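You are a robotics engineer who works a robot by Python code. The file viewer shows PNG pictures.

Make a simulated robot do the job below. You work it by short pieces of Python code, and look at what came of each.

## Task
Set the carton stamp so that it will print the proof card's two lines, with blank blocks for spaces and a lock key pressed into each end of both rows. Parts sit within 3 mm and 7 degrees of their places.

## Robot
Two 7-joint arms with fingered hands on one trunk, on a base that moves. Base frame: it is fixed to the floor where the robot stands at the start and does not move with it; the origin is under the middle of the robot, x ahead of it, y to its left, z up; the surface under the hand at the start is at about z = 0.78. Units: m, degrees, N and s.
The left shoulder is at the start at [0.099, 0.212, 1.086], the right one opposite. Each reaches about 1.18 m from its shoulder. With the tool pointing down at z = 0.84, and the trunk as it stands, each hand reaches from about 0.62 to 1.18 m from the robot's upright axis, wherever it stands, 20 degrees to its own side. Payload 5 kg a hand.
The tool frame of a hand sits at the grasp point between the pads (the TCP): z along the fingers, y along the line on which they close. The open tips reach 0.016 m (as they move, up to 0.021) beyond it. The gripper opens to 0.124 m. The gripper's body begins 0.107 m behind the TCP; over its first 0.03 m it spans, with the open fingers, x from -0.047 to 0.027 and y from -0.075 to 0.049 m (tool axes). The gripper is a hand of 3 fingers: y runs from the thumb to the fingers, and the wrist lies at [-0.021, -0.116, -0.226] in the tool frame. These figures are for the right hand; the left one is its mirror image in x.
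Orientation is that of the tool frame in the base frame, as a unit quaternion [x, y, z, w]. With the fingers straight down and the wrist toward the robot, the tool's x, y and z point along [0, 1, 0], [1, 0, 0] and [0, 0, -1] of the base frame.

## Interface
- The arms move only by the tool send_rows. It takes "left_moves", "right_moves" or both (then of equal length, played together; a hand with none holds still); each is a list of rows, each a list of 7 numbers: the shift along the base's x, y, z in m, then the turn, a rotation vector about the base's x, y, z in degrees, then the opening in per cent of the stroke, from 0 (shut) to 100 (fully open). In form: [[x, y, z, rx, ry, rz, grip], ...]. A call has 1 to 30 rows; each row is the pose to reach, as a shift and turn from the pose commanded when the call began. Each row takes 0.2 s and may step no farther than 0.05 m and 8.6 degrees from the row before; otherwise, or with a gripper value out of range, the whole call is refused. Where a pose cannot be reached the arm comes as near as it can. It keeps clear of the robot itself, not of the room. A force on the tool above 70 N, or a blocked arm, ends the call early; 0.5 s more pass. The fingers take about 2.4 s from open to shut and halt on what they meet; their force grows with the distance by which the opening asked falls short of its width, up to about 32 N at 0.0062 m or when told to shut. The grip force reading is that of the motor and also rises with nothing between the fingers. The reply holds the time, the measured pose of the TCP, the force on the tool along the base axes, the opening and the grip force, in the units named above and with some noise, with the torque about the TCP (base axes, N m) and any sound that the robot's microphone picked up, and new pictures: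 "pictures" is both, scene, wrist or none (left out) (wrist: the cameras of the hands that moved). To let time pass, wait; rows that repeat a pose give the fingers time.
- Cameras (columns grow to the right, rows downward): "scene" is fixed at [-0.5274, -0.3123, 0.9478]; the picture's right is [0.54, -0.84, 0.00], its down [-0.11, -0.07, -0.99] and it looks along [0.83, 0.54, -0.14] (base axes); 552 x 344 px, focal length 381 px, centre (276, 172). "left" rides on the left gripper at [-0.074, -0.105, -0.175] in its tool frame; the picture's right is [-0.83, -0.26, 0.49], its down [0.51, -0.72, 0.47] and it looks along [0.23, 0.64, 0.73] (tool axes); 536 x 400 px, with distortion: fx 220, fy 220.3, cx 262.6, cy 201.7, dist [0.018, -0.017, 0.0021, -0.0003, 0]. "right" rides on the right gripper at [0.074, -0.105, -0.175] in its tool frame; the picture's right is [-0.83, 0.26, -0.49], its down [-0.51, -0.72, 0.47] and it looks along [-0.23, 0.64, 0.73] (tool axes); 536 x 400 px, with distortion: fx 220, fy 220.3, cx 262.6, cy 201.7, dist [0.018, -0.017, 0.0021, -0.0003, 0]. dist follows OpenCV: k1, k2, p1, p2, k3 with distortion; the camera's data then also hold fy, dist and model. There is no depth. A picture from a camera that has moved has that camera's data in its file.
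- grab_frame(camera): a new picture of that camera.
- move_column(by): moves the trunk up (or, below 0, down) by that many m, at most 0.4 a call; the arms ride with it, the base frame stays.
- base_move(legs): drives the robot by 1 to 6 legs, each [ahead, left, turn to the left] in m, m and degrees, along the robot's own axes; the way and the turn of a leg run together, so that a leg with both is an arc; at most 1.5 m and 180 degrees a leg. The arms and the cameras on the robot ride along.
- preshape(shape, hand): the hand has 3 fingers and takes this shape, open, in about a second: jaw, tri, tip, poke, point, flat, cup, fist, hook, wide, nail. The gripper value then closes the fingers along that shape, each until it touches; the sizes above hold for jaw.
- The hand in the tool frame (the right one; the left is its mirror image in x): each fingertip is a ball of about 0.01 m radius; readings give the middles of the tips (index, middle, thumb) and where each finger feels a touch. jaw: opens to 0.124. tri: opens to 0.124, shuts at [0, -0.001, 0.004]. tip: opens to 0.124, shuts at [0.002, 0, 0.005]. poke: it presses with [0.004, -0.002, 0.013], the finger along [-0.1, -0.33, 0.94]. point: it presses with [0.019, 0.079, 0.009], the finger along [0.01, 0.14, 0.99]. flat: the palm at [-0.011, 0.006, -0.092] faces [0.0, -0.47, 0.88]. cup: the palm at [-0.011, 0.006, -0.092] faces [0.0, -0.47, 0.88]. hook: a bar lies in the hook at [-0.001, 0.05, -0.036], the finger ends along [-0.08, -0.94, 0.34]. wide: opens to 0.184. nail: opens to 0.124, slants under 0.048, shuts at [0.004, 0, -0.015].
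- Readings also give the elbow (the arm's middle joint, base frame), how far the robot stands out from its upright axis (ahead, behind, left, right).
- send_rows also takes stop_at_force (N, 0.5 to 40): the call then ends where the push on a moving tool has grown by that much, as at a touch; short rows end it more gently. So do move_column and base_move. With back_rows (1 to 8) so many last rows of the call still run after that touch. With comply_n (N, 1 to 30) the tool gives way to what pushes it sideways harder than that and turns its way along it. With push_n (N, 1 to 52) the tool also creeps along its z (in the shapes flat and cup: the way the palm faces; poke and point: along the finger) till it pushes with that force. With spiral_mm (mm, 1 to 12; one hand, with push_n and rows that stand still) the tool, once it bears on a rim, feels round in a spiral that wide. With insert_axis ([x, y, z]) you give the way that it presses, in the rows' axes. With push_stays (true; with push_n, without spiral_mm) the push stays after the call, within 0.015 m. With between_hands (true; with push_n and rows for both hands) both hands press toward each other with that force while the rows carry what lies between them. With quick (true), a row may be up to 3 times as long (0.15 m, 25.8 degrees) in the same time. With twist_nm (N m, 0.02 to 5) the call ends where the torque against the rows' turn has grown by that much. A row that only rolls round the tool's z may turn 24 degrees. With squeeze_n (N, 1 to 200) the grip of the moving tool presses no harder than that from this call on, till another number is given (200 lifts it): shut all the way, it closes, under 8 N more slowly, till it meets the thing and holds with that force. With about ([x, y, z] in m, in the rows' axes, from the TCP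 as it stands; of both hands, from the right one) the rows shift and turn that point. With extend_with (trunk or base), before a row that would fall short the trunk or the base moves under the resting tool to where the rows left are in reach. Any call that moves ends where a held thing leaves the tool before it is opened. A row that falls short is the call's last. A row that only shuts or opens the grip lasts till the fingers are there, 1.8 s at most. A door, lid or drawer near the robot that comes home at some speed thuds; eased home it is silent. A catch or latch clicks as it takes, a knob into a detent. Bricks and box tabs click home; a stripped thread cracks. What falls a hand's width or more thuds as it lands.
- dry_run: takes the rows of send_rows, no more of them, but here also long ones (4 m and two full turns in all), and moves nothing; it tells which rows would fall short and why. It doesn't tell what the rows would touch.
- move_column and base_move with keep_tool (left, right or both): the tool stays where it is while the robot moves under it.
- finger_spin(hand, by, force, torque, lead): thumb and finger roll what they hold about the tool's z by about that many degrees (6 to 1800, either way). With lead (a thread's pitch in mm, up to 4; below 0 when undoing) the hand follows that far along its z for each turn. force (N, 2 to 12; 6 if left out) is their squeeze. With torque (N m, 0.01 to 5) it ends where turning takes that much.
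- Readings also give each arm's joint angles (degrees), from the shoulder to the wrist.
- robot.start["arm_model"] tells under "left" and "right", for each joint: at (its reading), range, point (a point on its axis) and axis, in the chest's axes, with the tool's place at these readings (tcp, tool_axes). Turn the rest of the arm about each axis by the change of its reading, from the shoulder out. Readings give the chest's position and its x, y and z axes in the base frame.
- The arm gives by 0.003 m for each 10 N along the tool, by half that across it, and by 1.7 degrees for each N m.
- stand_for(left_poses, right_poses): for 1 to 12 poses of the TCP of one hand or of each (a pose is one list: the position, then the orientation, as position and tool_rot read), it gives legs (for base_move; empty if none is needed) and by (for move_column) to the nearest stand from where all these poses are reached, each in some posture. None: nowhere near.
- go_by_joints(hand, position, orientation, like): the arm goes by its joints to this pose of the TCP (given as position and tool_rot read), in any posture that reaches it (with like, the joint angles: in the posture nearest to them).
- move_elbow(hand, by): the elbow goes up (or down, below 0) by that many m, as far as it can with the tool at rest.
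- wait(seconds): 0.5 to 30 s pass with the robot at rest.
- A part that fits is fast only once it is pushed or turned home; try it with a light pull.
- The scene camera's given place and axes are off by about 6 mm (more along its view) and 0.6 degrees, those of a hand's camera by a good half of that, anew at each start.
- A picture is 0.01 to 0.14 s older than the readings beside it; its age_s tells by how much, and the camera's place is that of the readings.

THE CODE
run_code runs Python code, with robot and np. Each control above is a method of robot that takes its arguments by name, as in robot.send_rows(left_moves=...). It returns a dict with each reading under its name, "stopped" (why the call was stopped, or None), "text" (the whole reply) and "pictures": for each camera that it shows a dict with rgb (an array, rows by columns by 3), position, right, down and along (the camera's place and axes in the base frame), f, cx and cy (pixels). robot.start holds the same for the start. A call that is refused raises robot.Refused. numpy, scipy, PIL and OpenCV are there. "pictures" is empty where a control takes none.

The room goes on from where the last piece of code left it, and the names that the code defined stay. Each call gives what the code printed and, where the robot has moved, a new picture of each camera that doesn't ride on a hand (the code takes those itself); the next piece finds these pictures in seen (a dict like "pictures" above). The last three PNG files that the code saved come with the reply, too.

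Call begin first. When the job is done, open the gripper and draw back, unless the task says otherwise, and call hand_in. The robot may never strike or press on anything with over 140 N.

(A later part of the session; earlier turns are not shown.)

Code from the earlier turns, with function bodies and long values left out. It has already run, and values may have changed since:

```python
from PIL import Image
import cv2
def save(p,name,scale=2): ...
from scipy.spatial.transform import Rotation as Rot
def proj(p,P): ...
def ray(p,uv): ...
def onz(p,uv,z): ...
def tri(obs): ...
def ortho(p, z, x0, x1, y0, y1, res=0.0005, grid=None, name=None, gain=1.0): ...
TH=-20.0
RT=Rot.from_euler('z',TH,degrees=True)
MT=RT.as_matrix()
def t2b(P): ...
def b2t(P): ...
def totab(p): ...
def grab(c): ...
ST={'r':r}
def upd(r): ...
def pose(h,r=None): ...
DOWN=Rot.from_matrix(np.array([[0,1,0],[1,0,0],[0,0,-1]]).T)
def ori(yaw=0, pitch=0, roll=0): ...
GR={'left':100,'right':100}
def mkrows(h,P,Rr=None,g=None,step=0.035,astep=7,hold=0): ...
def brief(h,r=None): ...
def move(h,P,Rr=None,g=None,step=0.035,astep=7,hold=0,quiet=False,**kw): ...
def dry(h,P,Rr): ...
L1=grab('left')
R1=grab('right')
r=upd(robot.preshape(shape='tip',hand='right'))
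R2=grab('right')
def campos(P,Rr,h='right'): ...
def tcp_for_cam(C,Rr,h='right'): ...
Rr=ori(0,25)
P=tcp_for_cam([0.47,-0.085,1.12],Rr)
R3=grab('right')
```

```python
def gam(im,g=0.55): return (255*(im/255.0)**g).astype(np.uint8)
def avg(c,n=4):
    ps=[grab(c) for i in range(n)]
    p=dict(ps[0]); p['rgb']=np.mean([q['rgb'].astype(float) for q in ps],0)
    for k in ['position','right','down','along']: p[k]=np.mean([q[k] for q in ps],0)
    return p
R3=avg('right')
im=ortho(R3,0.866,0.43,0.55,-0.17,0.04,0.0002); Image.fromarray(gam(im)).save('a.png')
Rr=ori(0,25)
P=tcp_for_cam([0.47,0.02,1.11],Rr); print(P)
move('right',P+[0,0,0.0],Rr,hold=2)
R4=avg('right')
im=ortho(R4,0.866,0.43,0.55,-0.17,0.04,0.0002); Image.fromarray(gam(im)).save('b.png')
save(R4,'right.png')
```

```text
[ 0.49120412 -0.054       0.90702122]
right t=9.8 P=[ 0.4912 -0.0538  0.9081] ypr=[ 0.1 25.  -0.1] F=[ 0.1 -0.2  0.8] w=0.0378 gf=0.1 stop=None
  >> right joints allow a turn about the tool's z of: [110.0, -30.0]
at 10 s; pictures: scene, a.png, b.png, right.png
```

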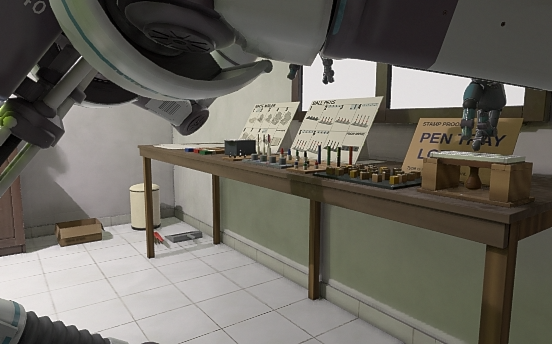

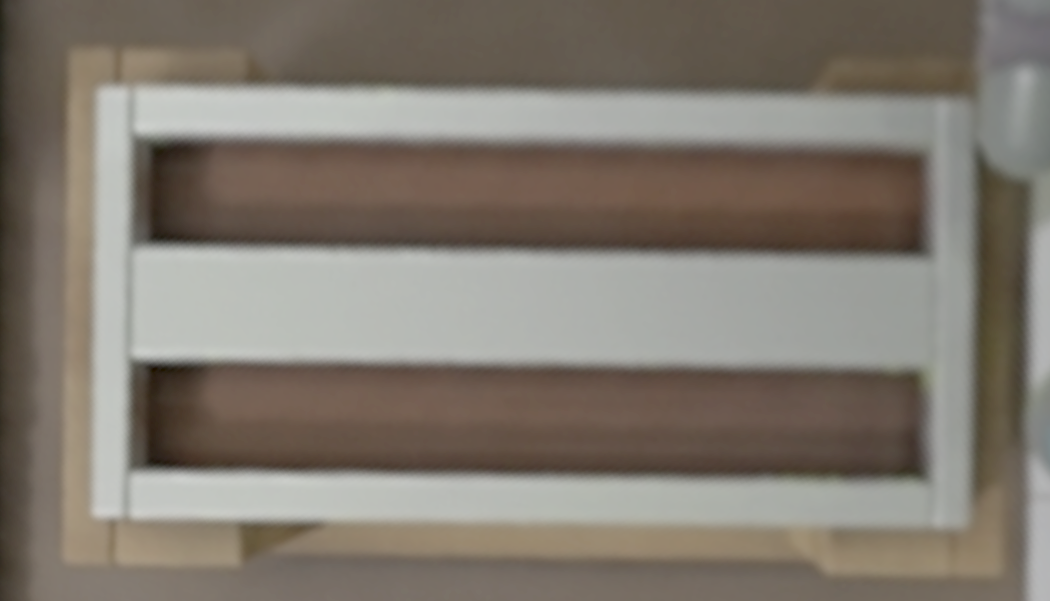

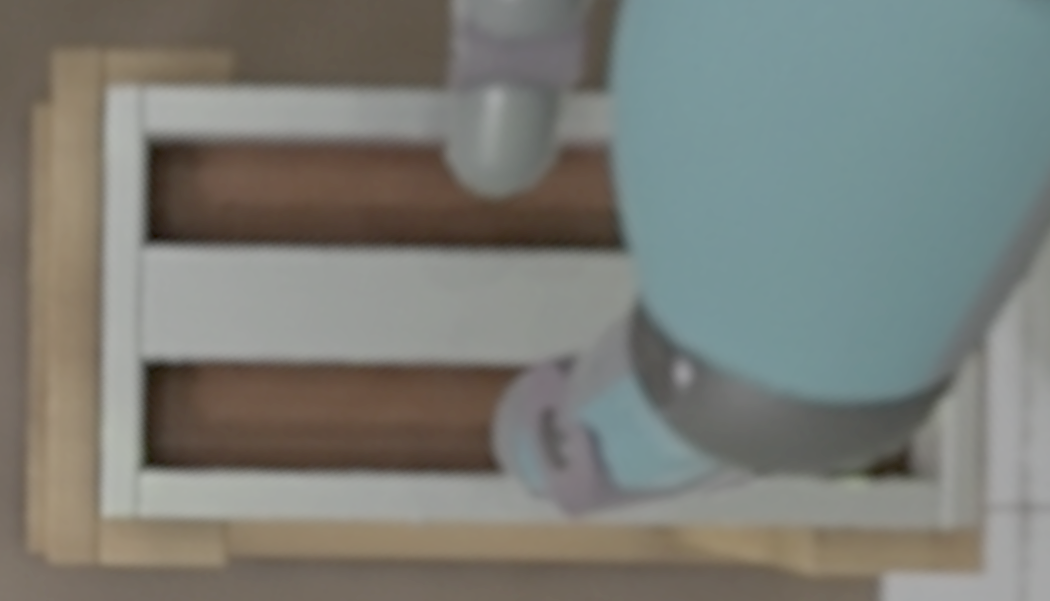

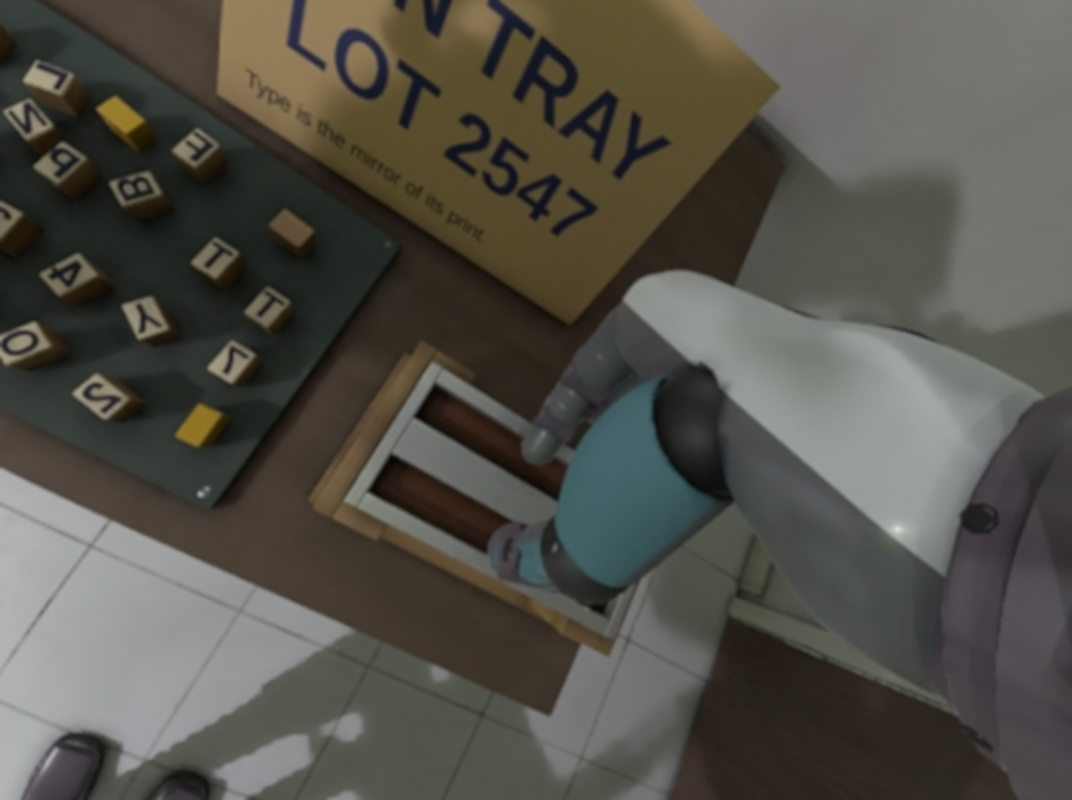

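```python
move('left',[0.36,0.58,1.08],None)
Rr=ori(0,25)
views=[]
move('right',[0.47,0.10,0.92],Rr)
for C in [[0.47,0.17,1.05],[0.47,0.25,1.05],[0.47,0.33,1.05],[0.54,0.29,1.05],[0.54,0.18,1.05]]:
    P=tcp_for_cam(C,Rr)
    move('right',P,Rr,hold=2)
    views.append(avg('right'))
for i,n in zip([0,1,2],'abc'):
    im=ortho(views[i],0.805,0.40,0.62,0.08,0.39,0.00026,0.02,n+'.png',1.3)
```

```text
left t=11.6 P=[0.361  0.5808 1.0806] ypr=[-0.4 -0.  -0.2] F=[-0.3  0.2 -0.2] w=0.1238 gf=0.0 stop=None
  >> left joints allow a turn about the tool's z of: [140.0, -50.0]
right t=13.2 P=[0.4705 0.101  0.9181] ypr=[ 0.2 25.1  0. ] F=[-0.  -0.5  1.8] w=0.0378 gf=0.0 stop=None
  >> right joints allow a turn about the tool's z of: [100.0, -50.0]
right t=14.4 P=[0.4909 0.0944 0.8477] ypr=[-0.3 25.1  0. ] F=[-1.3  0.4  0.5] w=0.0381 gf=0.0 stop=None
  >> right joints allow a turn about the tool's z of: [100.0, -40.0]
right t=15.7 P=[0.4909 0.1749 0.8454] ypr=[ 0.1 24.7 -0. ] F=[-0.3  0.2  0.2] w=0.0381 gf=0.0 stop=None
  >> right joints allow a turn about the tool's z of: [90.0, -40.0]
right t=16.9 P=[0.4907 0.2572 0.8482] ypr=[ 0.1 24.9 -0.3] F=[ 0.3 -0.1 -0.9] w=0.0381 gf=0.0 stop=None
  >> right joints allow a turn about the tool's z of: [80.0, -50.0]
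right t=18.0 P=[0.5611 0.2159 0.8477] ypr=[-0.1 25.2  0.2] F=[ 0.3  0.  -0.8] w=0.0381 gf=0.1 stop=None
  >> right joints allow a turn about the tool's z of: [60.0, -40.0]
right t=19.4 P=[0.5617 0.1059 0.847 ] ypr=[-0.2 24.9  0.2] F=[-0.7  0.3 -0.3] w=0.0381 gf=0.0 stop=None
  >> right joints allow a turn about the tool's z of: [80.0, -30.0]
at 19 s; pictures: scene, a.png, b.png, c.png
```

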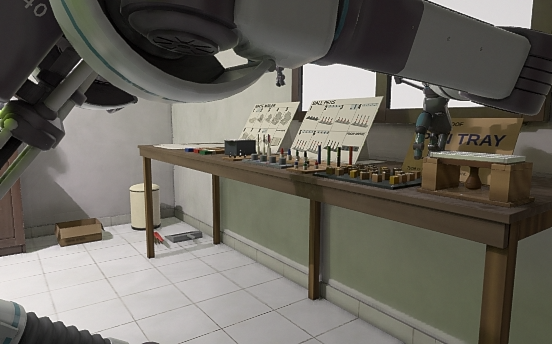

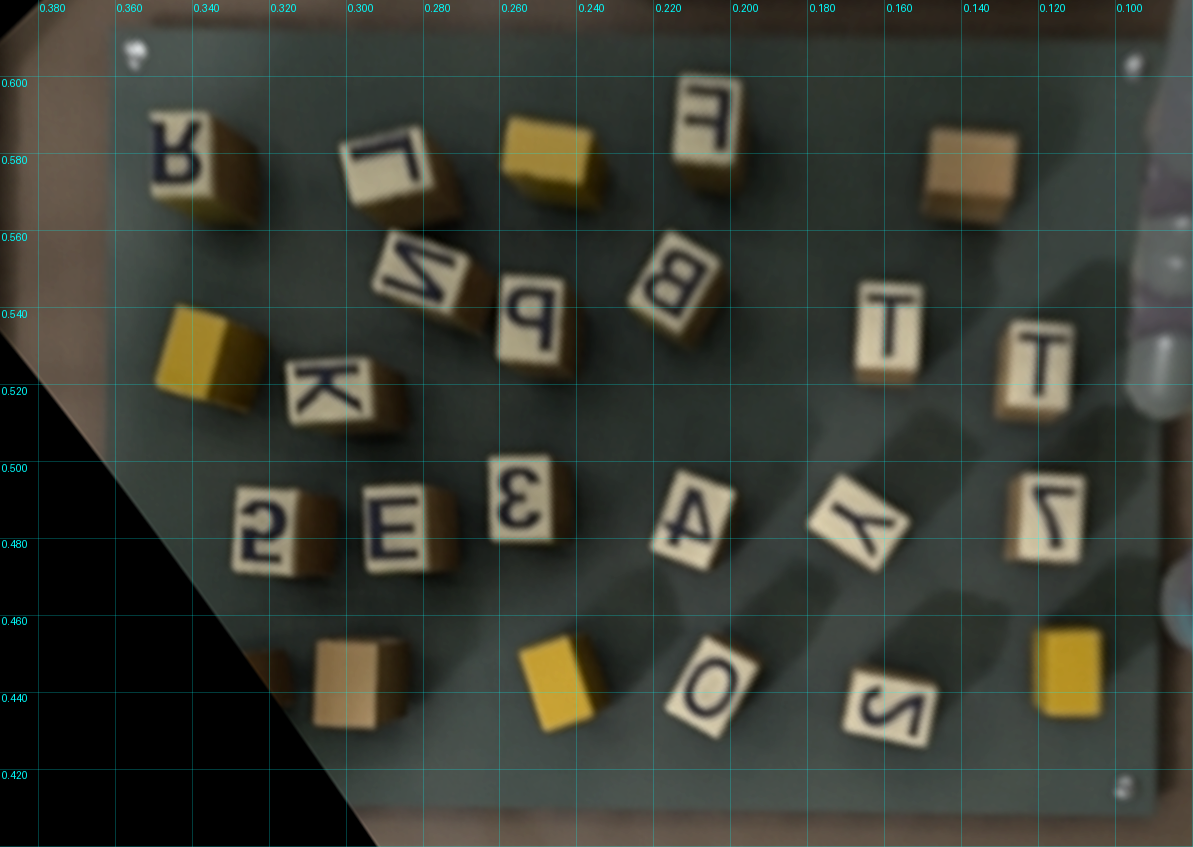

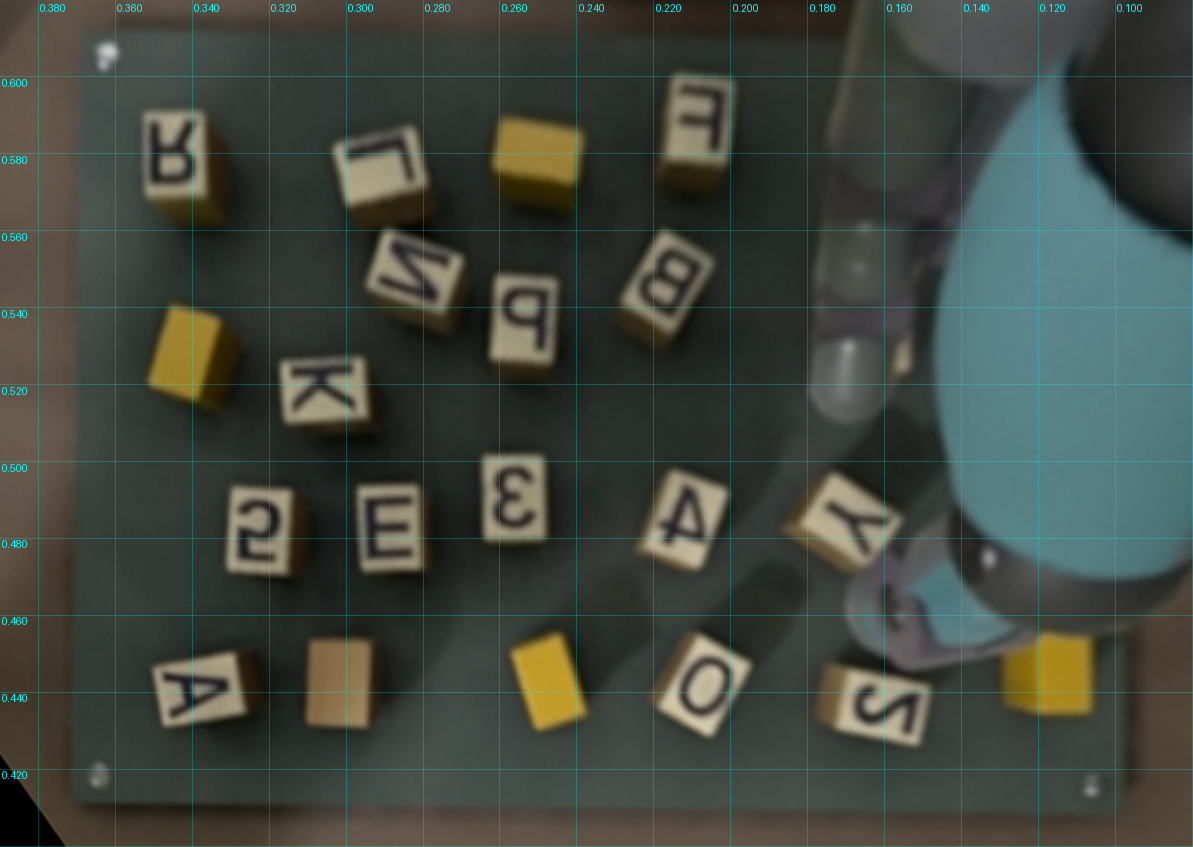

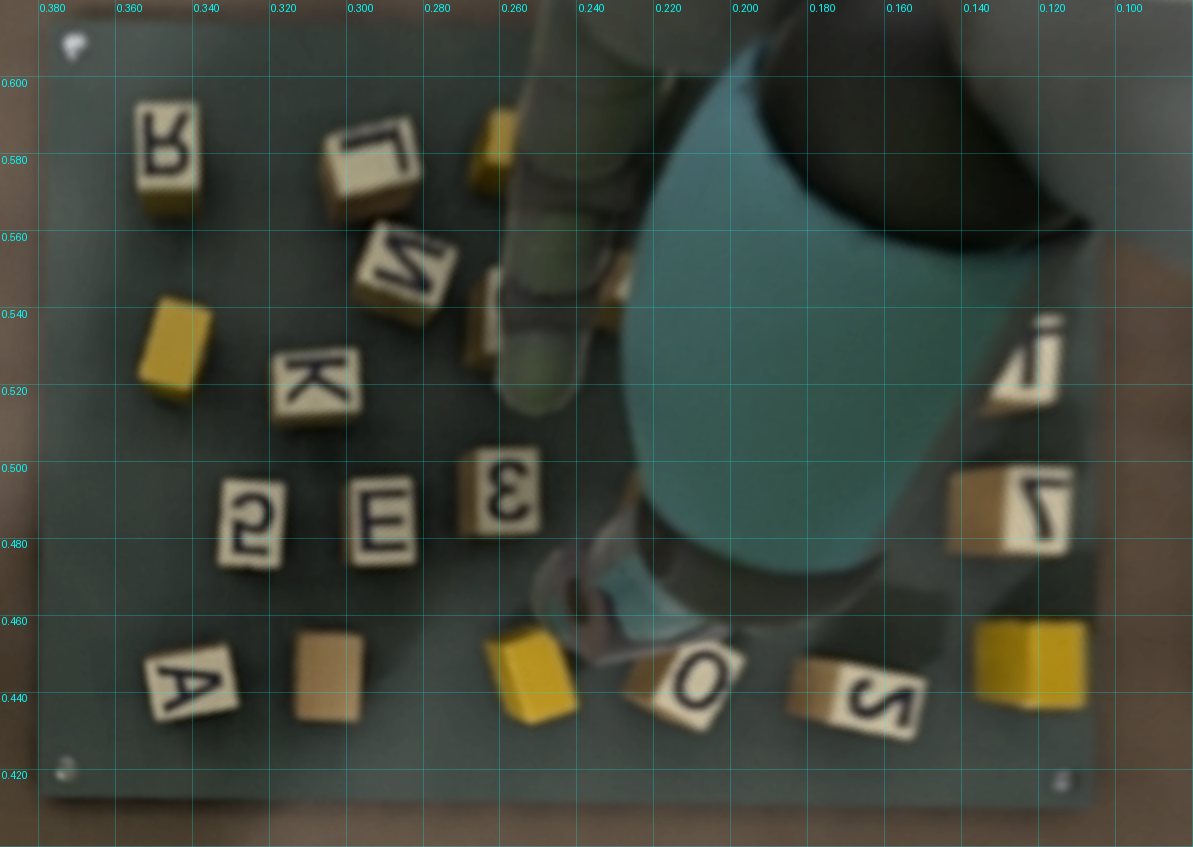

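```python
print(tri([(L1,(815/2,28/2)),(R1,(441/2,206/2))]))
print(tri([(L1,(570/2,207/2)),(R1,(207/2,47/2))]))
print(tri([(L1,(877/2,203/2)),(R1,(377/2,332/2))]))
print(tri([(L1,(651/2,343/2)),(R1,(154/2,208/2))]))
move('right',[0.48,0.20,0.93],ori(0,0))
print(ST['r']['right_joint angles'],b2t(ST['r']['right_elbow']))
for yaw in [-180,-150,-120,-90,-60,45,60,90,120,150]:
    rows=[[0,0,0,0,0,yaw*(i+1)/25,30] for i in range(25)]
    print(yaw,robot.dry_run(right_moves=rows)['text'])
```

```text
(array([ 0.74213291, -0.06028736,  0.95579523]), [array([-0.,  0.]), array([ 0., -0.])])
(array([0.74142932, 0.23659761, 0.95317637]), [array([-0.2, -0.4]), array([-0.1,  0.4])])
(array([ 0.65113896, -0.06430217,  0.78059676]), [array([-0.9, -1.3]), array([-0.7,  1.1])])
(array([0.64157066, 0.23462249, 0.78292329]), [array([-0.2, -0.4]), array([-0.2,  0.4])])
right t=20.8 P=[0.4829 0.2013 0.9274] ypr=[-0.2 -0.4 -0. ] F=[-0.2 -0.3 -0.3] w=0.0381 gf=0.1 stop=None
  >> right joints allow a turn about the tool's z of: [300.0, -50.0]
[120.2, 17.8, -74.9, 97.3, -130.5, 94.0, -107.7] [ 0.24191236 -0.23514189  1.0501    ]
-180 every row is in reach
right fingertips at the last pose, as now bent (base frame): [[0.493, 0.033, 0.924], [0.529, 0.035, 0.987], [0.548, 0.014, 0.926]]
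-150 every row is in reach
right fingertips at the last pose, as now bent (base frame): [[0.493, 0.018, 0.924], [0.523, 0.038, 0.987], [0.549, 0.03, 0.926]]
-120 every row is in reach
right fingertips at the last pose, as now bent (base frame): [[0.499, 0.006, 0.924], [0.515, 0.037, 0.987], [0.543, 0.044, 0.926]]
-90 every row is in reach
right fingertips at the last pose, as now bent (base frame): [[0.511, -0.002, 0.924], [0.51, 0.033, 0.987], [0.53, 0.053, 0.926]]
-60 every row is in reach
right fingertips at the last pose, as now bent (base frame): [[0.526, -0.003, 0.924], [0.506, 0.027, 0.987], [0.515, 0.054, 0.926]]
45 every row is in reach
right fingertips at the last pose, as now bent (base frame): [[0.545, 0.037, 0.924], [0.521, 0.011, 0.987], [0.493, 0.012, 0.926]]
60 every row is in reach
right fingertips at the last pose, as now bent (base frame): [[0.541, 0.043, 0.924], [0.524, 0.011, 0.987], [0.497, 0.005, 0.926]]
90 right hand would fall short: row 18, 19, 20, 21, 22, 23, 24, 25 (row 18: joint 7 at its end (1 is at the shoulder); short by 0.001 m and 6.0 degrees; another posture of the arm reaches the last pose; with extend_with the robot looks for a place from which the rows are in reach)
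right fingertips at the last pose, as now bent (base frame): [[0.528, 0.051, 0.924], [0.53, 0.015, 0.987], [0.51, -0.004, 0.926]]
120 right hand would fall short: row 13, 14, 15, 16, 17, 18, 19, 20, 21, 22, 23, 24, 25 (row 13: joint 7 at its end (1 is at the shoulder); short by 0.0 m and 4.0 degrees; another posture of the arm reaches the last pose; with extend_with the robot looks for a place from which the rows are in reach)
right fingertips at the last pose, as now bent (base frame): [[0.514, 0.052, 0.924], [0.533, 0.022, 0.987], [0.525, -0.005, 0.926]]
150 right hand would fall short: row 11, 12, 13, 14, 15, 16, 17, 18, 19, 20, 21, 22, 23, 24, 25 (row 11: joint 7 at its end (1 is at the shoulder); short by 0.0 m and 8.0 degrees; another posture of the arm reaches the last pose; with extend_with the robot looks for a place from which the rows are in reach)
right fingertips at the last pose, as now bent (base frame): [[0.501, 0.045, 0.924], [0.533, 0.029, 0.987], [0.539, 0.001, 0.926]]
at 21 s; pictures: scene
```

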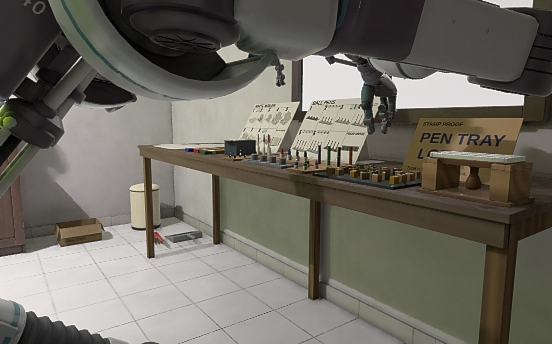

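```python
def snap(h='right',n=4):
    ps=[];rs=[]
    for i in range(n):
        r=robot.grab_frame(camera=h); ps.append(totab(r['pictures'][h])); rs.append(r)
    p=dict(ps[0]); p['rgb']=np.mean([q['rgb'].astype(float) for q in ps],0)
    for k in ['position','right','down','along']: p[k]=np.mean([q[k] for q in ps],0)
    p['sd']=np.std([q['position'] for q in ps],0)
    p['keys']=list(rs[0].keys())
    return p
for (P,y,pt) in [([0.50,0.13,0.88],0,0),([0.56,0.18,0.88],35,0),([0.44,0.18,0.88],-45,0),([0.40,0.22,0.88],-90,0),([0.42,0.30,0.88],-135,0),([0.47,0.33,0.88],-180,0)]:
    move('right',P,ori(y,pt),hold=2)
    v=snap(); views.append(v); print(v['sd'],ST['r']['right_joint angles'],b2t(ST['r']['right_elbow']))
print(v['keys'])
ims=[ortho(v,0.80,0.40,0.62,0.08,0.39,0.0005,gain=1.3) for v in views[5:]]
Image.fromarray(np.vstack([np.hstack(ims[0:2]),np.hstack(ims[2:4]),np.hstack(ims[4:6])])).save('a.png')
save(views[-1],'right.png')
```

```text
right t=22.1 P=[0.4978 0.1298 0.8809] ypr=[ 0.5  0.6 -0.1] F=[-0.3  0.5 -0.2] w=0.0381 gf=0.0 stop=None
  >> right joints allow a turn about the tool's z of: [310.0, -50.0]
[0. 0. 0.] [116.9, 25.7, -75.9, 99.8, -131.0, 88.6, -111.4] [ 0.21459044 -0.29457052  1.0258    ]
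right t=23.6 P=[0.5593 0.1785 0.8812] ypr=[35.  -0.3  0. ] F=[-0.1 -0.7 -0.4] w=0.0381 gf=0.0 stop=None
  >> right joints allow a turn about the tool's z of: [150.0, -10.0]
[0. 0. 0.] [116.9, 21.5, -73.6, 84.1, -116.0, 68.1, -153.5] [ 0.22954054 -0.26167334  1.0239    ]
right t=26.6 P=[0.4417 0.1815 0.8811] ypr=[-44.9  -0.3   0.2] F=[0.6 0.1 0. ] w=0.0381 gf=0.1 stop=None
  >> right joints allow a turn about the tool's z of: [260.0, -100.0]
[0. 0. 0.] [129.0, 12.2, -90.9, 95.3, -118.2, 111.1, -57.9] [ 0.24976641 -0.18567226  1.11      ]
right t=28.9 P=[0.3995 0.2203 0.879 ] ypr=[-89.9   0.2  -0.2] F=[0.1 0.8 0.3] w=0.0381 gf=0.0 stop=None
  >> right joints allow a turn about the tool's z of: [210.0, -150.0]
[0. 0. 0.] [142.0, -1.3, -108.4, 79.9, -79.5, 110.8, -14.8] [ 0.24069427 -0.07361738  1.2064    ]
right t=31.2 P=[0.4195 0.3    0.8807] ypr=[-135.3    0.     0. ] F=[ 0.  -0.3  0. ] w=0.0381 gf=0.0 stop=None
  >> right joints allow a turn about the tool's z of: [170.0, -200.0]
[0. 0. 0.] [139.6, -16.3, -115.1, 46.5, -52.5, 115.2, 13.0] [0.21877909 0.04536255 1.1729    ]
right t=32.5 P=[0.4462 0.3152 0.8795] ypr=[-160.8    0.3   -0.2] F=[-0.2  0.2  0.2] w=0.0381 gf=0.0 stop=None
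  >> right hand out of reach, approached as far as the arm can: row 5 (row 5: joint 2, 6 at its end (1 is at the shoulder); short by 0.011 m and 6.0 degrees) | right joints allow a turn about the tool's z of: [140.0, 0.0]
[0. 0. 0.] [137.7, -23.8, -132.4, 26.0, -27.9, 115.1, 24.4] [0.20188951 0.09966055 1.1471    ]
['stopped', 'text', 'taken', 'pictures']
at 33 s; pictures: scene, a.png, right.png
```

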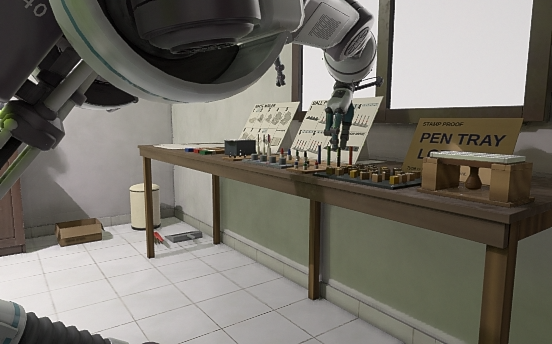

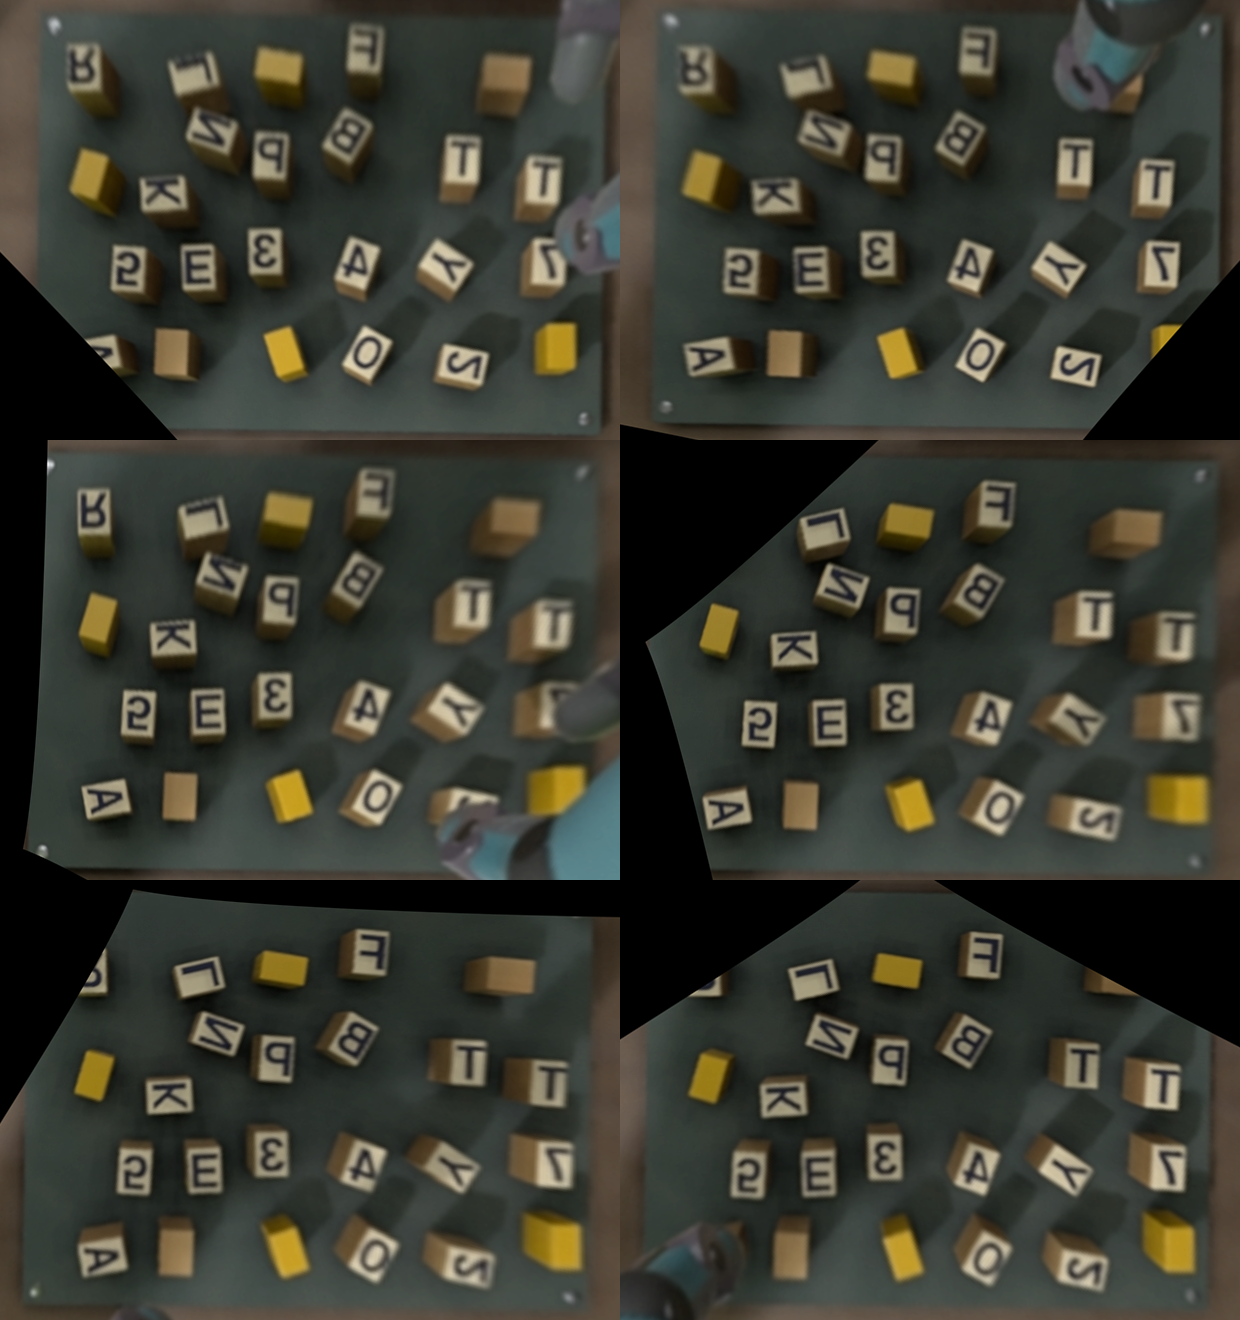

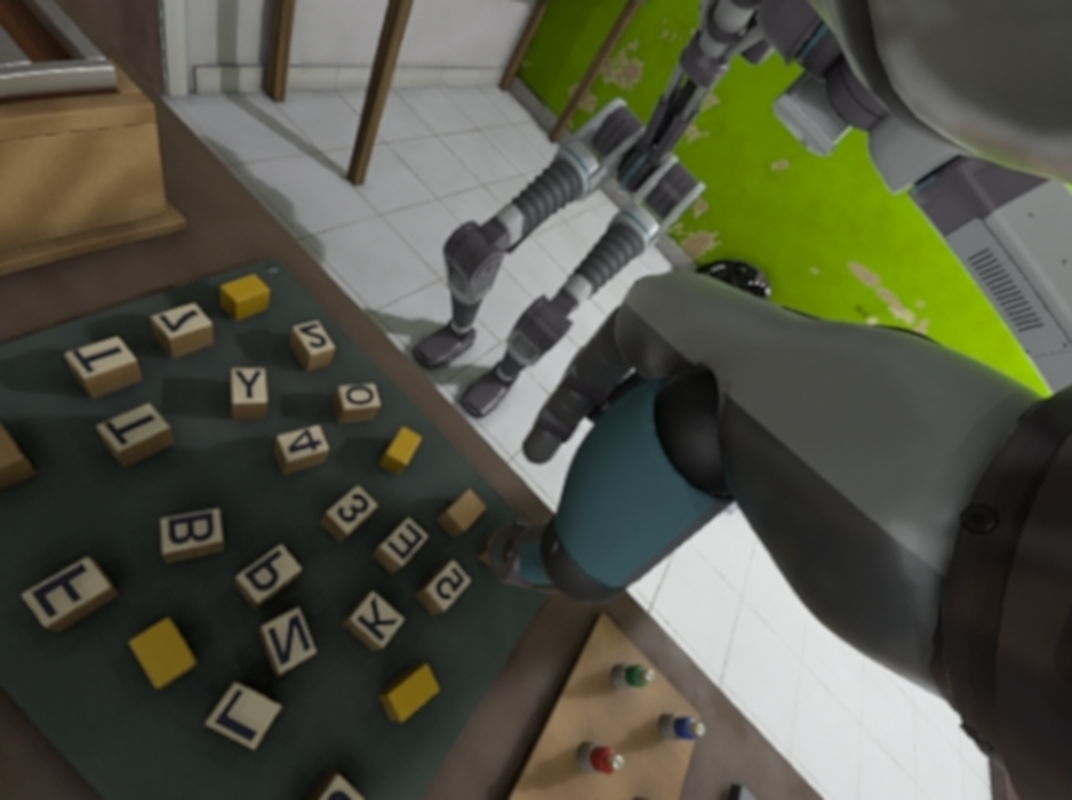

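```python
move('right',[0.44,0.22,0.92],ori(-90,0))
move('right',[0.48,0.15,0.92],ori(0,0))
print(ST['r']['right_joint angles'])
B0={'R':(0.581,0.348,180),'L':(0.578,0.295,105),'F':(0.589,0.210,-3),'N':(0.550,0.285,67),'P':(0.538,0.256,-2),'B':(0.547,0.218,-30),
'T1':(0.535,0.162,-2),'T2':(0.525,0.122,-3),'K':(0.520,0.308,-88),'5':(0.484,0.325,178),'E':(0.484,0.291,181),'3':(0.491,0.258,0),
'4':(0.486,0.213,-20),'Y':(0.485,0.170,-125),'7':(0.486,0.120,-2),'A':(0.442,0.341,-82),'O':(0.443,0.207,-30),'2':(0.437,0.162,80)}
OT={'b1':(0.444,0.304,0),'b2':(0.579,0.141,87),'k1':(0.582,0.252,82),'k2':(0.530,0.344,-15),'k3':(0.444,0.249,18),'k4':(0.446,0.117,0)}
def patch(p,u,v,z,yaw,hu=0.016,hv=0.013,res=0.0002):
    a=np.arange(hu,-hu-1e-9,-res); b=np.arange(hv,-hv-1e-9,-res)
    A,Bv=np.meshgrid(a,b,indexing='ij'); c,s=np.cos(np.radians(yaw)),np.sin(np.radians(yaw))
    P=np.stack([u+c*A-s*Bv,v+s*A+c*Bv,np.full_like(A,z)],-1)
    uv=proj(p,P).astype(np.float32)
    return cv2.remap(np.asarray(p['rgb']).astype(np.float32),uv[...,0],uv[...,1],cv2.INTER_CUBIC)
tiles=[]
for k,(u,v,y) in {**B0,**OT}.items():
    vi=10 if k in ['L','F','N','P','B','k1','K'] else (2 if v>0.28 else (1 if v>0.2 else 0))
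    tiles.append(np.clip(patch(views[vi],u,v,0.799,y)*1.3,0,255).astype(np.uint8))
Image.fromarray(np.vstack([np.hstack(tiles[i*8:i*8+8]) for i in range(3)])).save('a.png')
```

```text
right t=35.3 P=[0.4392 0.2214 0.9197] ypr=[-89.9   0.1  -0.1] F=[0.4 0.  0.5] w=0.0381 gf=0.1 stop=None
  >> right joints allow a turn about the tool's z of: [210.0, -150.0]
right t=38.4 P=[0.4812 0.1499 0.9197] ypr=[-0.2 -0.1  0.2] F=[ 0.6 -0.1  0.4] w=0.0381 gf=0.1 stop=None
  >> right joints allow a turn about the tool's z of: [310.0, -50.0]
[146.3, 23.2, -108.6, 101.3, -111.4, 69.2, -95.3]
at 38 s; pictures: scene, a.png
```

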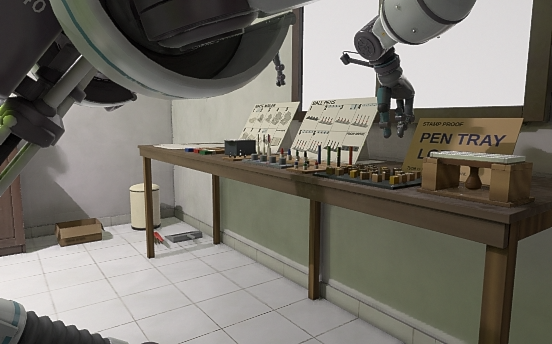

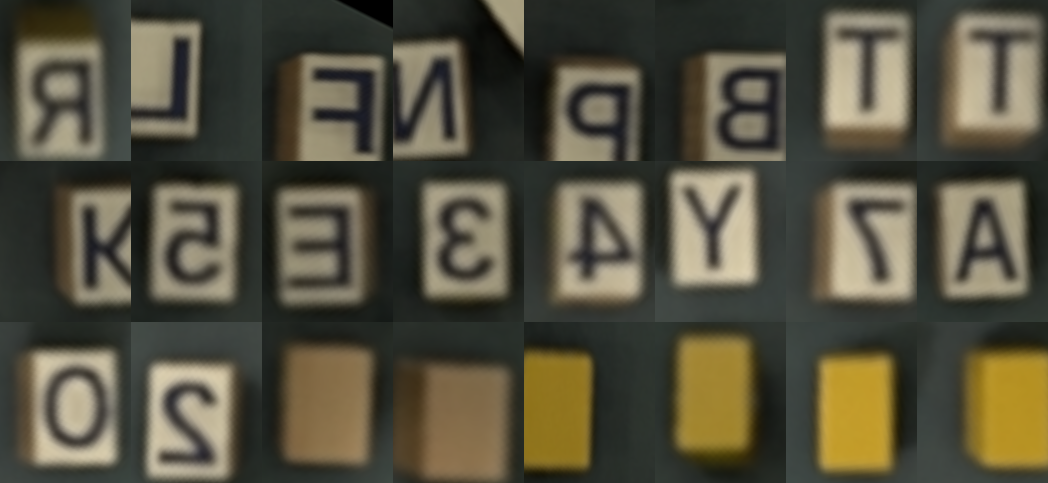

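```python
from scipy.optimize import least_squares
def gray(im): return im.mean(-1).astype(np.float32)
def subpix(m):
    j,i=np.unravel_index(np.argmax(m),m.shape); s=m[j,i]
    dj=di=0
    if 0<j<m.shape[0]-1: dj=0.5*(m[j-1,i]-m[j+1,i])/(m[j-1,i]-2*s+m[j+1,i])
    if 0<i<m.shape[1]-1: di=0.5*(m[j,i-1]-m[j,i+1])/(m[j,i-1]-2*s+m[j,i+1])
    return j+dj,i+di,s
def loc2w(u,v,yaw,a,b):
    c,s=np.cos(np.radians(yaw)),np.sin(np.radians(yaw)); return u+c*a-s*b,v+s*a+c*b
def match(p,T,u,v,z,yaw,srch=0.01,res=0.0002):
    hu=(T.shape[0]-1)*res/2; hv=(T.shape[1]-1)*res/2
    im=gray(patch(p,u,v,z,yaw,hu+srch,hv+srch,res))
    m=cv2.matchTemplate(im,T,cv2.TM_CCOEFF_NORMED)
    j,i,s=subpix(m)
    return (*loc2w(u,v,yaw,srch-j*res,srch-i*res),s)
# centre the templates on the top face
TM={};Bc={}
for k,(u,v,y) in B0.items():
    vi=(3 if u>0.53 else 2) if v>0.28 else ((3 if v>0.24 else 4) if u>0.53 else (1 if v>0.2 else 0))
    if k=='P': vi=1
    if k in('T1','T2'): vi=4
    p=views[vi]
    im=gray(patch(p,u,v,0.799,y,0.018,0.015))
    th=0.5*(np.percentile(im,92)+np.percentile(im,30))
    msk=(im>th).astype(np.uint8)
    cs,_=cv2.findContours(msk,cv2.RETR_EXTERNAL,cv2.CHAIN_APPROX_NONE)
    pts=np.vstack([c for c in cs if cv2.contourArea(c)>100 and np.linalg.norm(c[:,0].mean(0)-[75,90])<50])
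    (cx,cy),(w,h),a=cv2.minAreaRect(pts)
    if a>45: a-=90; w,h=h,w
    if a<-45: a+=90; w,h=h,w
    uu,vv=loc2w(u,v,y,0.018-cy*0.0002,0.015-cx*0.0002)
    Bc[k]=(uu,vv,y-a)
    TM[k]=gray(patch(p,uu,vv,0.799,y-a,0.010,0.007))
    print(k,vi,np.round(Bc[k],4),round(w*0.2,1),round(h*0.2,1))
obs=[]
for vi,p in enumerate(views):
    for k,(u,v,y) in Bc.items():
        px=proj(p,[u,v,0.799])
        if not(15<px[0]<520 and 15<px[1]<385): continue
        uu,vv,s=match(p,TM[k],u,v,0.799,y)
        if s>0.72: obs.append((vi,k,proj(p,[uu,vv,0.799]),s))
print(len(obs),np.bincount([o[0] for o in obs]))
```

```text
R 3 [  0.5829   0.3462 181.0416] 16.4 23.2
L 3 [  0.5797   0.2912 103.1524] 16.3 22.4
F 4 [ 0.5918  0.2066 -4.9979] 16.7 22.9
N 3 [ 0.5512  0.2823 72.0131] 17.0 23.1
P 1 [ 0.5389  0.2542 -3.828 ] 16.6 23.1
B 4 [  0.5486   0.2156 -30.    ] 16.6 22.8
T1 4 [ 0.5364  0.1584 -2.    ] 16.6 22.6
T2 4 [ 0.526   0.1181 -4.3639] 16.9 22.4
K 2 [  0.5219   0.3073 -86.5312] 16.8 23.1
5 2 [  0.4843   0.3246 176.5312] 16.7 22.9
E 2 [  0.4849   0.2899 182.1458] 17.2 23.2
3 1 [0.4914 0.2567 0.8814] 16.5 22.7
4 1 [  0.4854   0.2111 -20.    ] 16.8 23.0
Y 0 [   0.4845    0.1671 -123.8065] 16.5 22.5
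7 0 [ 0.4857  0.116  -2.6366] 16.7 22.6
A 2 [  0.4418   0.3407 -79.7974] 16.6 22.7
O 1 [  0.4411   0.206  -29.2838] 16.6 22.6
2 0 [ 0.4349  0.1586 78.3397] 16.3 22.8
174 [17 15 12 16 16 17 18 16 17 17 13]
at 38 s; pictures: none, as the robot has not moved
```

```python
def corr(p,c,e=None):
    # c: 3 translation, 3 rotation in the camera's frame
    M=np.stack([p['right'],p['down'],p['along']],1)
    U,_,Vt=np.linalg.svd(M); M=U@Vt
    q=dict(p); pos=p['position']+M@c[:3]
    M2=M@Rot.from_rotvec(c[3:6]).as_matrix()
    if e is not None:
        pos=pos+e[:3]; M2=Rot.from_rotvec(e[3:]).as_matrix()@M2
    q['position']=pos; q['right'],q['down'],q['along']=M2.T
    return q
keys=list(Bc)
def unpack(x):
    nv=len(views)
    return x[:6],x[6:6+6*nv].reshape(nv,6),x[6+6*nv],x[7+6*nv:].reshape(-1,2)
def resid(x):
    c,E,z,XY=unpack(x)
    cams=[corr(p,c,E[i]) for i,p in enumerate(views)]
    r=[(proj(cams[vi],[*XY[keys.index(k)],z])-uv)/0.2 for vi,k,uv,s in obs]
    return np.concatenate([np.ravel(r),c[:3]/0.004,c[3:]/0.008,(E[:,:3]/0.0003).ravel(),(E[:,3:]/0.001).ravel()])
x0=np.concatenate([np.zeros(6+6*len(views)),[0.799],np.ravel([Bc[k][:2] for k in keys])])
sol=least_squares(resid,x0,loss='soft_l1',x_scale=0.001)
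CR,E,ZT,XY=unpack(sol.x)
print('mount',np.round(CR[:3]*1000,2),np.round(np.degrees(CR[3:]),3),'ztop',ZT)
print(np.round(E[:,:3]*1000,2),np.round(np.degrees(E[:,3:]),3))
rr=resid(sol.x)[:2*len(obs)]*0.2; print('rms px',rr.std(),np.abs(rr).max())
cov=np.linalg.inv(sol.jac.T@sol.jac); sd=np.sqrt(np.diag(cov)); print(sd[:6],sd[6+6*len(views):][:5])
for k,xy in zip(keys,XY): print(k,np.round(xy,4),round(Bc[k][2],1))
```

```text
mount [-0.96  0.81 -5.63] [-0.31   0.04   0.286] ztop 0.8068344512304091
[[ 0.08  0.13  0.22]
 [ 0.23  0.11  0.59]
 [-0.36 -0.09 -0.2 ]
 [ 0.1   0.32 -0.21]
 [-0.15  0.32 -0.87]
 [-0.02 -0.2  -0.15]
 [ 0.33 -0.34 -0.03]
 [-0.3  -0.    0.09]
 [-0.01 -0.07 -0.26]
 [-0.15  0.03  0.46]
 [ 0.19 -0.15  0.28]] [[ 0.078 -0.011 -0.011]
 [ 0.023 -0.034 -0.071]
 [-0.019  0.065 -0.053]
 [ 0.012 -0.036 -0.026]
 [ 0.048  0.004  0.035]
 [-0.03   0.02   0.008]
 [-0.039 -0.033 -0.027]
 [-0.014  0.062  0.001]
 [ 0.007  0.011  0.001]
 [ 0.019  0.045  0.046]
 [-0.037 -0.008  0.011]]
rms px 0.4017384451131248 5.761683846290964
[0.00052329 0.00044003 0.00096079 0.00135409 0.0012783  0.0021991 ] [0.00082987 0.00043052 0.0004364  0.00036109 0.00032415]
R [0.5796 0.3469] 181.0
L [0.5759 0.2926] 103.2
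F [0.5876 0.2077] -5.0
N [0.5478 0.284 ] 72.0
P [0.5351 0.255 ] -3.8
B [0.5451 0.2168] -30.0
T1 [0.5327 0.1606] -2.0
T2 [0.5223 0.121 ] -4.4
K [0.517  0.3083] -86.5
5 [0.48   0.3257] 176.5
E [0.4803 0.2914] 182.1
3 [0.4881 0.2579] 0.9
4 [0.4819 0.2128] -20.0
Y [0.481  0.1688] -123.8
7 [0.482  0.1182] -2.6
A [0.4382 0.342 ] -79.8
O [0.4379 0.2081] -29.3
2 [0.432  0.1606] 78.3
at 38 s; pictures: none, as the robot has not moved
```

```python
def info(h='right'):
    r=ST['r']; print({k[len(h)+1:]:v for k,v in r.items() if k.startswith(h+'_') and k[len(h)+1:] not in('position','tool_rot','force','shape')})
move('right',[0.5327,0.1606,0.84],ori(0,0),g=0,hold=3)
info()
move('right',[0.5327,0.1606,0.812],ori(0,0),step=0.002,stop_at_force=1.5)
r=upd(robot.wait(seconds=0.6)); print(brief('right')); info()
VT=snap(); save(VT,'right.png')
move('right',[0.5327,0.1606,0.91],ori(0,0))
```

```text
right t=40.1 P=[0.5315 0.1581 0.84  ] ypr=[-0.1  0.   0. ] F=[ 0.4 -0.1  0.2] w=0.0029 gf=0.0 stop=None
  >> right joints allow a turn about the tool's z of: [150.0, -50.0]
{'mean force': [0.39, 0.1, 0.0], 'ft_torque': [0.0, -0.02, -0.02], 'width': 0.0029, 'grasp_force': 0.0, 'fingertips': [[0.0041, 0.0112, 0.0056], [-0.0133, -0.0049, -0.0564], [-0.0001, -0.012, 0.0036]], 'joint angles': [139.2, 19.3, -111.4, 92.3, -116.1, 63.7, -96.6], 'elbow': [0.1332, -0.3097, 1.187]}
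right t=42.6 P=[0.5326 0.1616 0.8261] ypr=[-0.1 -0.1  0.1] F=[-0.3  0.2  1.3] w=0.0 gf=32.2 stop=stopped in row 10 (right hand): the force on the tool changed by as much as was asked; the commanded pose now lies on the row's line, as far along as the tool got
  >> right joints allow a turn about the tool's z of: [150.0, -50.0] | stopped in row 10 (right hand): the force on the tool changed by as much as was asked; the commanded pose now lies on the row's line, as far along as the tool got
right t=43.2 P=[0.5327 0.1615 0.8261] ypr=[-0.1 -0.1  0.1] F=[0.5 0.3 0.8] w=0.0 gf=31.8 stop=None
{'mean force': [-0.08, -0.05, 0.78], 'ft_torque': [0.0, -0.04, -0.02], 'width': 0.0, 'grasp_force': 31.8, 'fingertips': [[0.0037, 0.0047, 0.0049], [-0.0122, -0.0036, -0.071], [-0.0009, -0.0069, 0.002]], 'joint angles': [138.1, 18.8, -111.7, 91.8, -117.2, 63.2, -95.9], 'elbow': [0.1341, -0.3049, 1.1787]}
right t=44.2 P=[0.5319 0.1609 0.9103] ypr=[ 0.3  0.2 -0.3] F=[-0.5  0.3  0.4] w=0.0 gf=31.9 stop=None
  >> right joints allow a turn about the tool's z of: [130.0, -50.0]
at 44 s; pictures: scene, right.png
```

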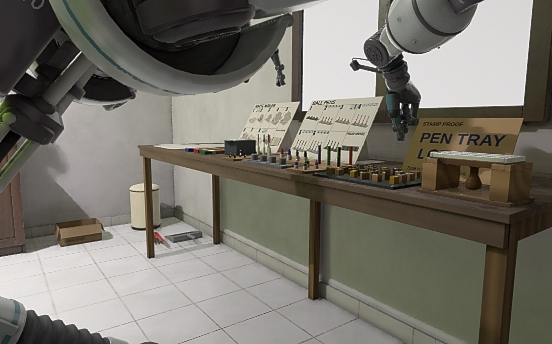

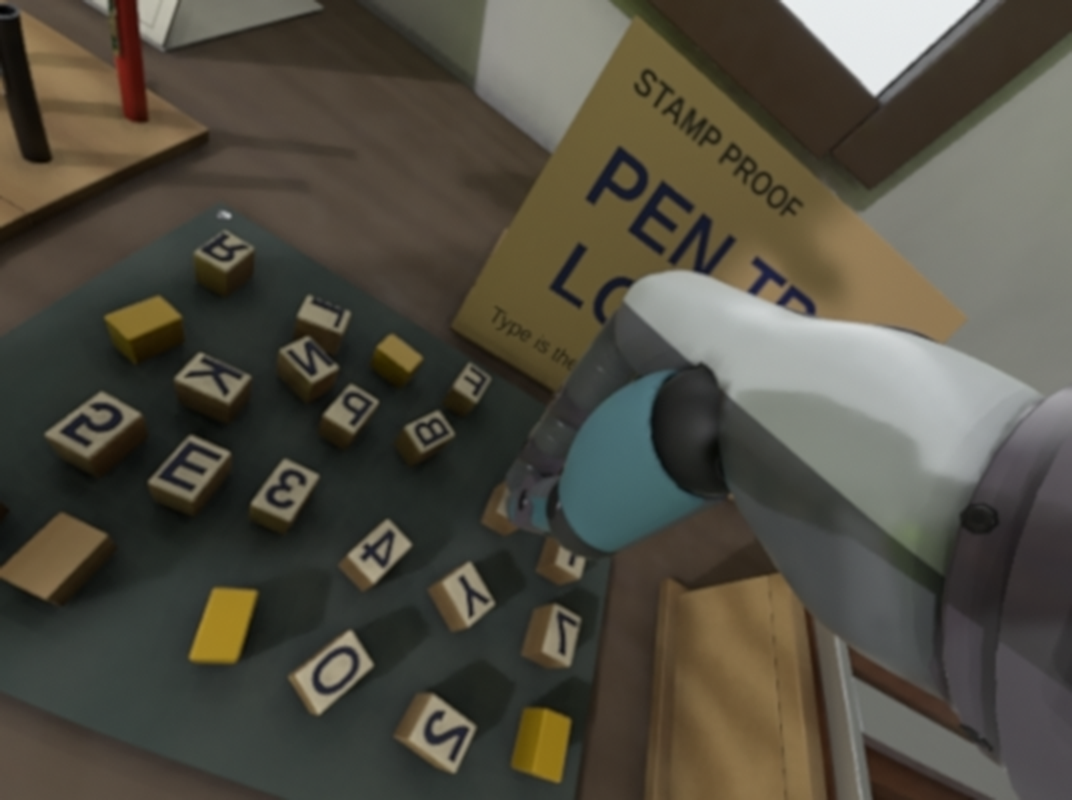

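```python
move('right',[0.5327,0.1606,0.835],ori(0,0),g=5,hold=3,squeeze_n=10)
info()
move('right',[0.5327,0.1606,0.812],ori(0,0),step=0.0015,stop_at_force=3)
r=upd(robot.wait(seconds=0.6)); print(brief('right')); info()
VT=snap(); save(VT,'right.png')
move('right',[0.5327,0.1606,0.92],ori(0,0))
move('right',[0.486,-0.065,0.92],ori(0,0))
move('right',[0.486,-0.065,0.90],ori(0,0),hold=1)
move('right',[0.486,-0.065,0.872],ori(0,0),step=0.0015,stop_at_force=3)
r=upd(robot.wait(seconds=0.6)); print(brief('right')); info()
VT2=snap(); save(VT2,'a.png')
move('right',[0.486,-0.065,0.93],ori(0,0))
```

```text
right t=45.6 P=[0.5328 0.1612 0.8347] ypr=[-0.2 -0.1  0.1] F=[-0.4  0.3  0.2] w=0.0053 gf=0.1 stop=None
  >> right joints allow a turn about the tool's z of: [150.0, -50.0]
{'mean force': [0.09, -0.3, -0.59], 'ft_torque': [0.03, -0.01, 0.01], 'width': 0.0053, 'grasp_force': 0.1, 'fingertips': [[0.0029, 0.0135, 0.0062], [-0.013, -0.0048, -0.057], [-0.0004, -0.0138, 0.0023]], 'joint angles': [138.6, 19.0, -111.4, 92.1, -116.8, 63.6, -96.2], 'elbow': [0.1324, -0.3052, 1.1832]}
right t=48.4 P=[0.5327 0.1594 0.8238] ypr=[-0.2 -0.1  0.1] F=[-0.3  0.2  1.2] w=0.0057 gf=0.1 stop=stopped in row 11 (right hand): the force on the tool changed by as much as was asked; the commanded pose now lies on the row's line, as far along as the tool got
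  >> right joints allow a turn about the tool's z of: [150.0, -50.0] | stopped in row 11 (right hand): the force on the tool changed by as much as was asked; the commanded pose now lies on the row's line, as far along as the tool got
right t=49.0 P=[0.5327 0.1593 0.8236] ypr=[-0.2 -0.1  0.1] F=[-0.9  0.6  1.2] w=0.0082 gf=0.0 stop=None
{'mean force': [0.46, -0.15, 1.36], 'ft_torque': [-0.02, -0.02, 0.02], 'width': 0.0082, 'grasp_force': 0.0, 'fingertips': [[0.003, 0.013, 0.0046], [-0.013, -0.0048, -0.057], [-0.0004, -0.0138, 0.0023]], 'touch': [None, None, [-0.0002, -0.0109, 0.0141]], 'joint angles': [137.8, 19.0, -111.7, 91.8, -117.6, 63.1, -95.9], 'elbow': [0.1337, -0.3087, 1.1788]}
right t=50.0 P=[0.5336 0.1598 0.9201] ypr=[ 0.3  0.1 -0.2] F=[-0.4 -0.7  0.2] w=0.0047 gf=0.1 stop=None
  >> right joints allow a turn about the tool's z of: [130.0, -50.0]
right t=52.3 P=[ 0.4849 -0.0679  0.9191] ypr=[-0.2  0.1  0.2] F=[ 0.1 -0.9  0.3] w=0.0047 gf=0.0 stop=None
  >> right joints allow a turn about the tool's z of: [310.0, -40.0]
right t=53.1 P=[ 0.4859 -0.0629  0.8984] ypr=[ 0.  -0.2  0. ] F=[-0.5 -0.4  0.6] w=0.0047 gf=0.1 stop=None
  >> right joints allow a turn about the tool's z of: [310.0, -40.0]
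right t=55.6 P=[ 0.4864 -0.0644  0.8887] ypr=[ 0.  -0.2  0. ] F=[-0.2 -0.2  2.1] w=0.0097 gf=0.1 stop=stopped in row 10 (right hand): the force on the tool changed by as much as was asked; the commanded pose now lies on the row's line, as far along as the tool got
  >> right joints allow a turn about the tool's z of: [310.0, -40.0] | stopped in row 10 (right hand): the force on the tool changed by as much as was asked; the commanded pose now lies on the row's line, as far along as the tool got
right t=56.2 P=[ 0.4858 -0.0634  0.8887] ypr=[ 0.  -0.2  0. ] F=[-1.   0.1  3.1] w=0.0061 gf=5.1 stop=None
{'mean force': [0.1, -0.06, 1.75], 'ft_torque': [0.01, 0.02, 0.0], 'width': 0.0061, 'grasp_force': 5.1, 'fingertips': [[0.0041, 0.0096, 0.0041], [-0.0126, -0.0055, -0.0602], [0.0005, -0.0105, 0.0028]], 'touch': [[0.0039, 0.0081, 0.012], None, [-0.0029, -0.0098, 0.0129]], 'joint angles': [145.4, 45.7, -112.3, 108.6, -115.3, 62.0, -108.6], 'elbow': [-0.0385, -0.4502, 1.1983]}
right t=57.1 P=[ 0.489  -0.0631  0.9016] ypr=[ 0.  -0.2  0. ] F=[ 0.4 -0.8 -0.4] w=0.0046 gf=0.0 stop=stopped in row 2 (right hand): the held thing left the tool; the commanded pose is now the measured one
  >> right joints allow a turn about the tool's z of: [310.0, -40.0] | stopped in row 2 (right hand): the held thing left the tool; the commanded pose is now the measured one
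at 57 s; pictures: scene, right.png, a.png
```

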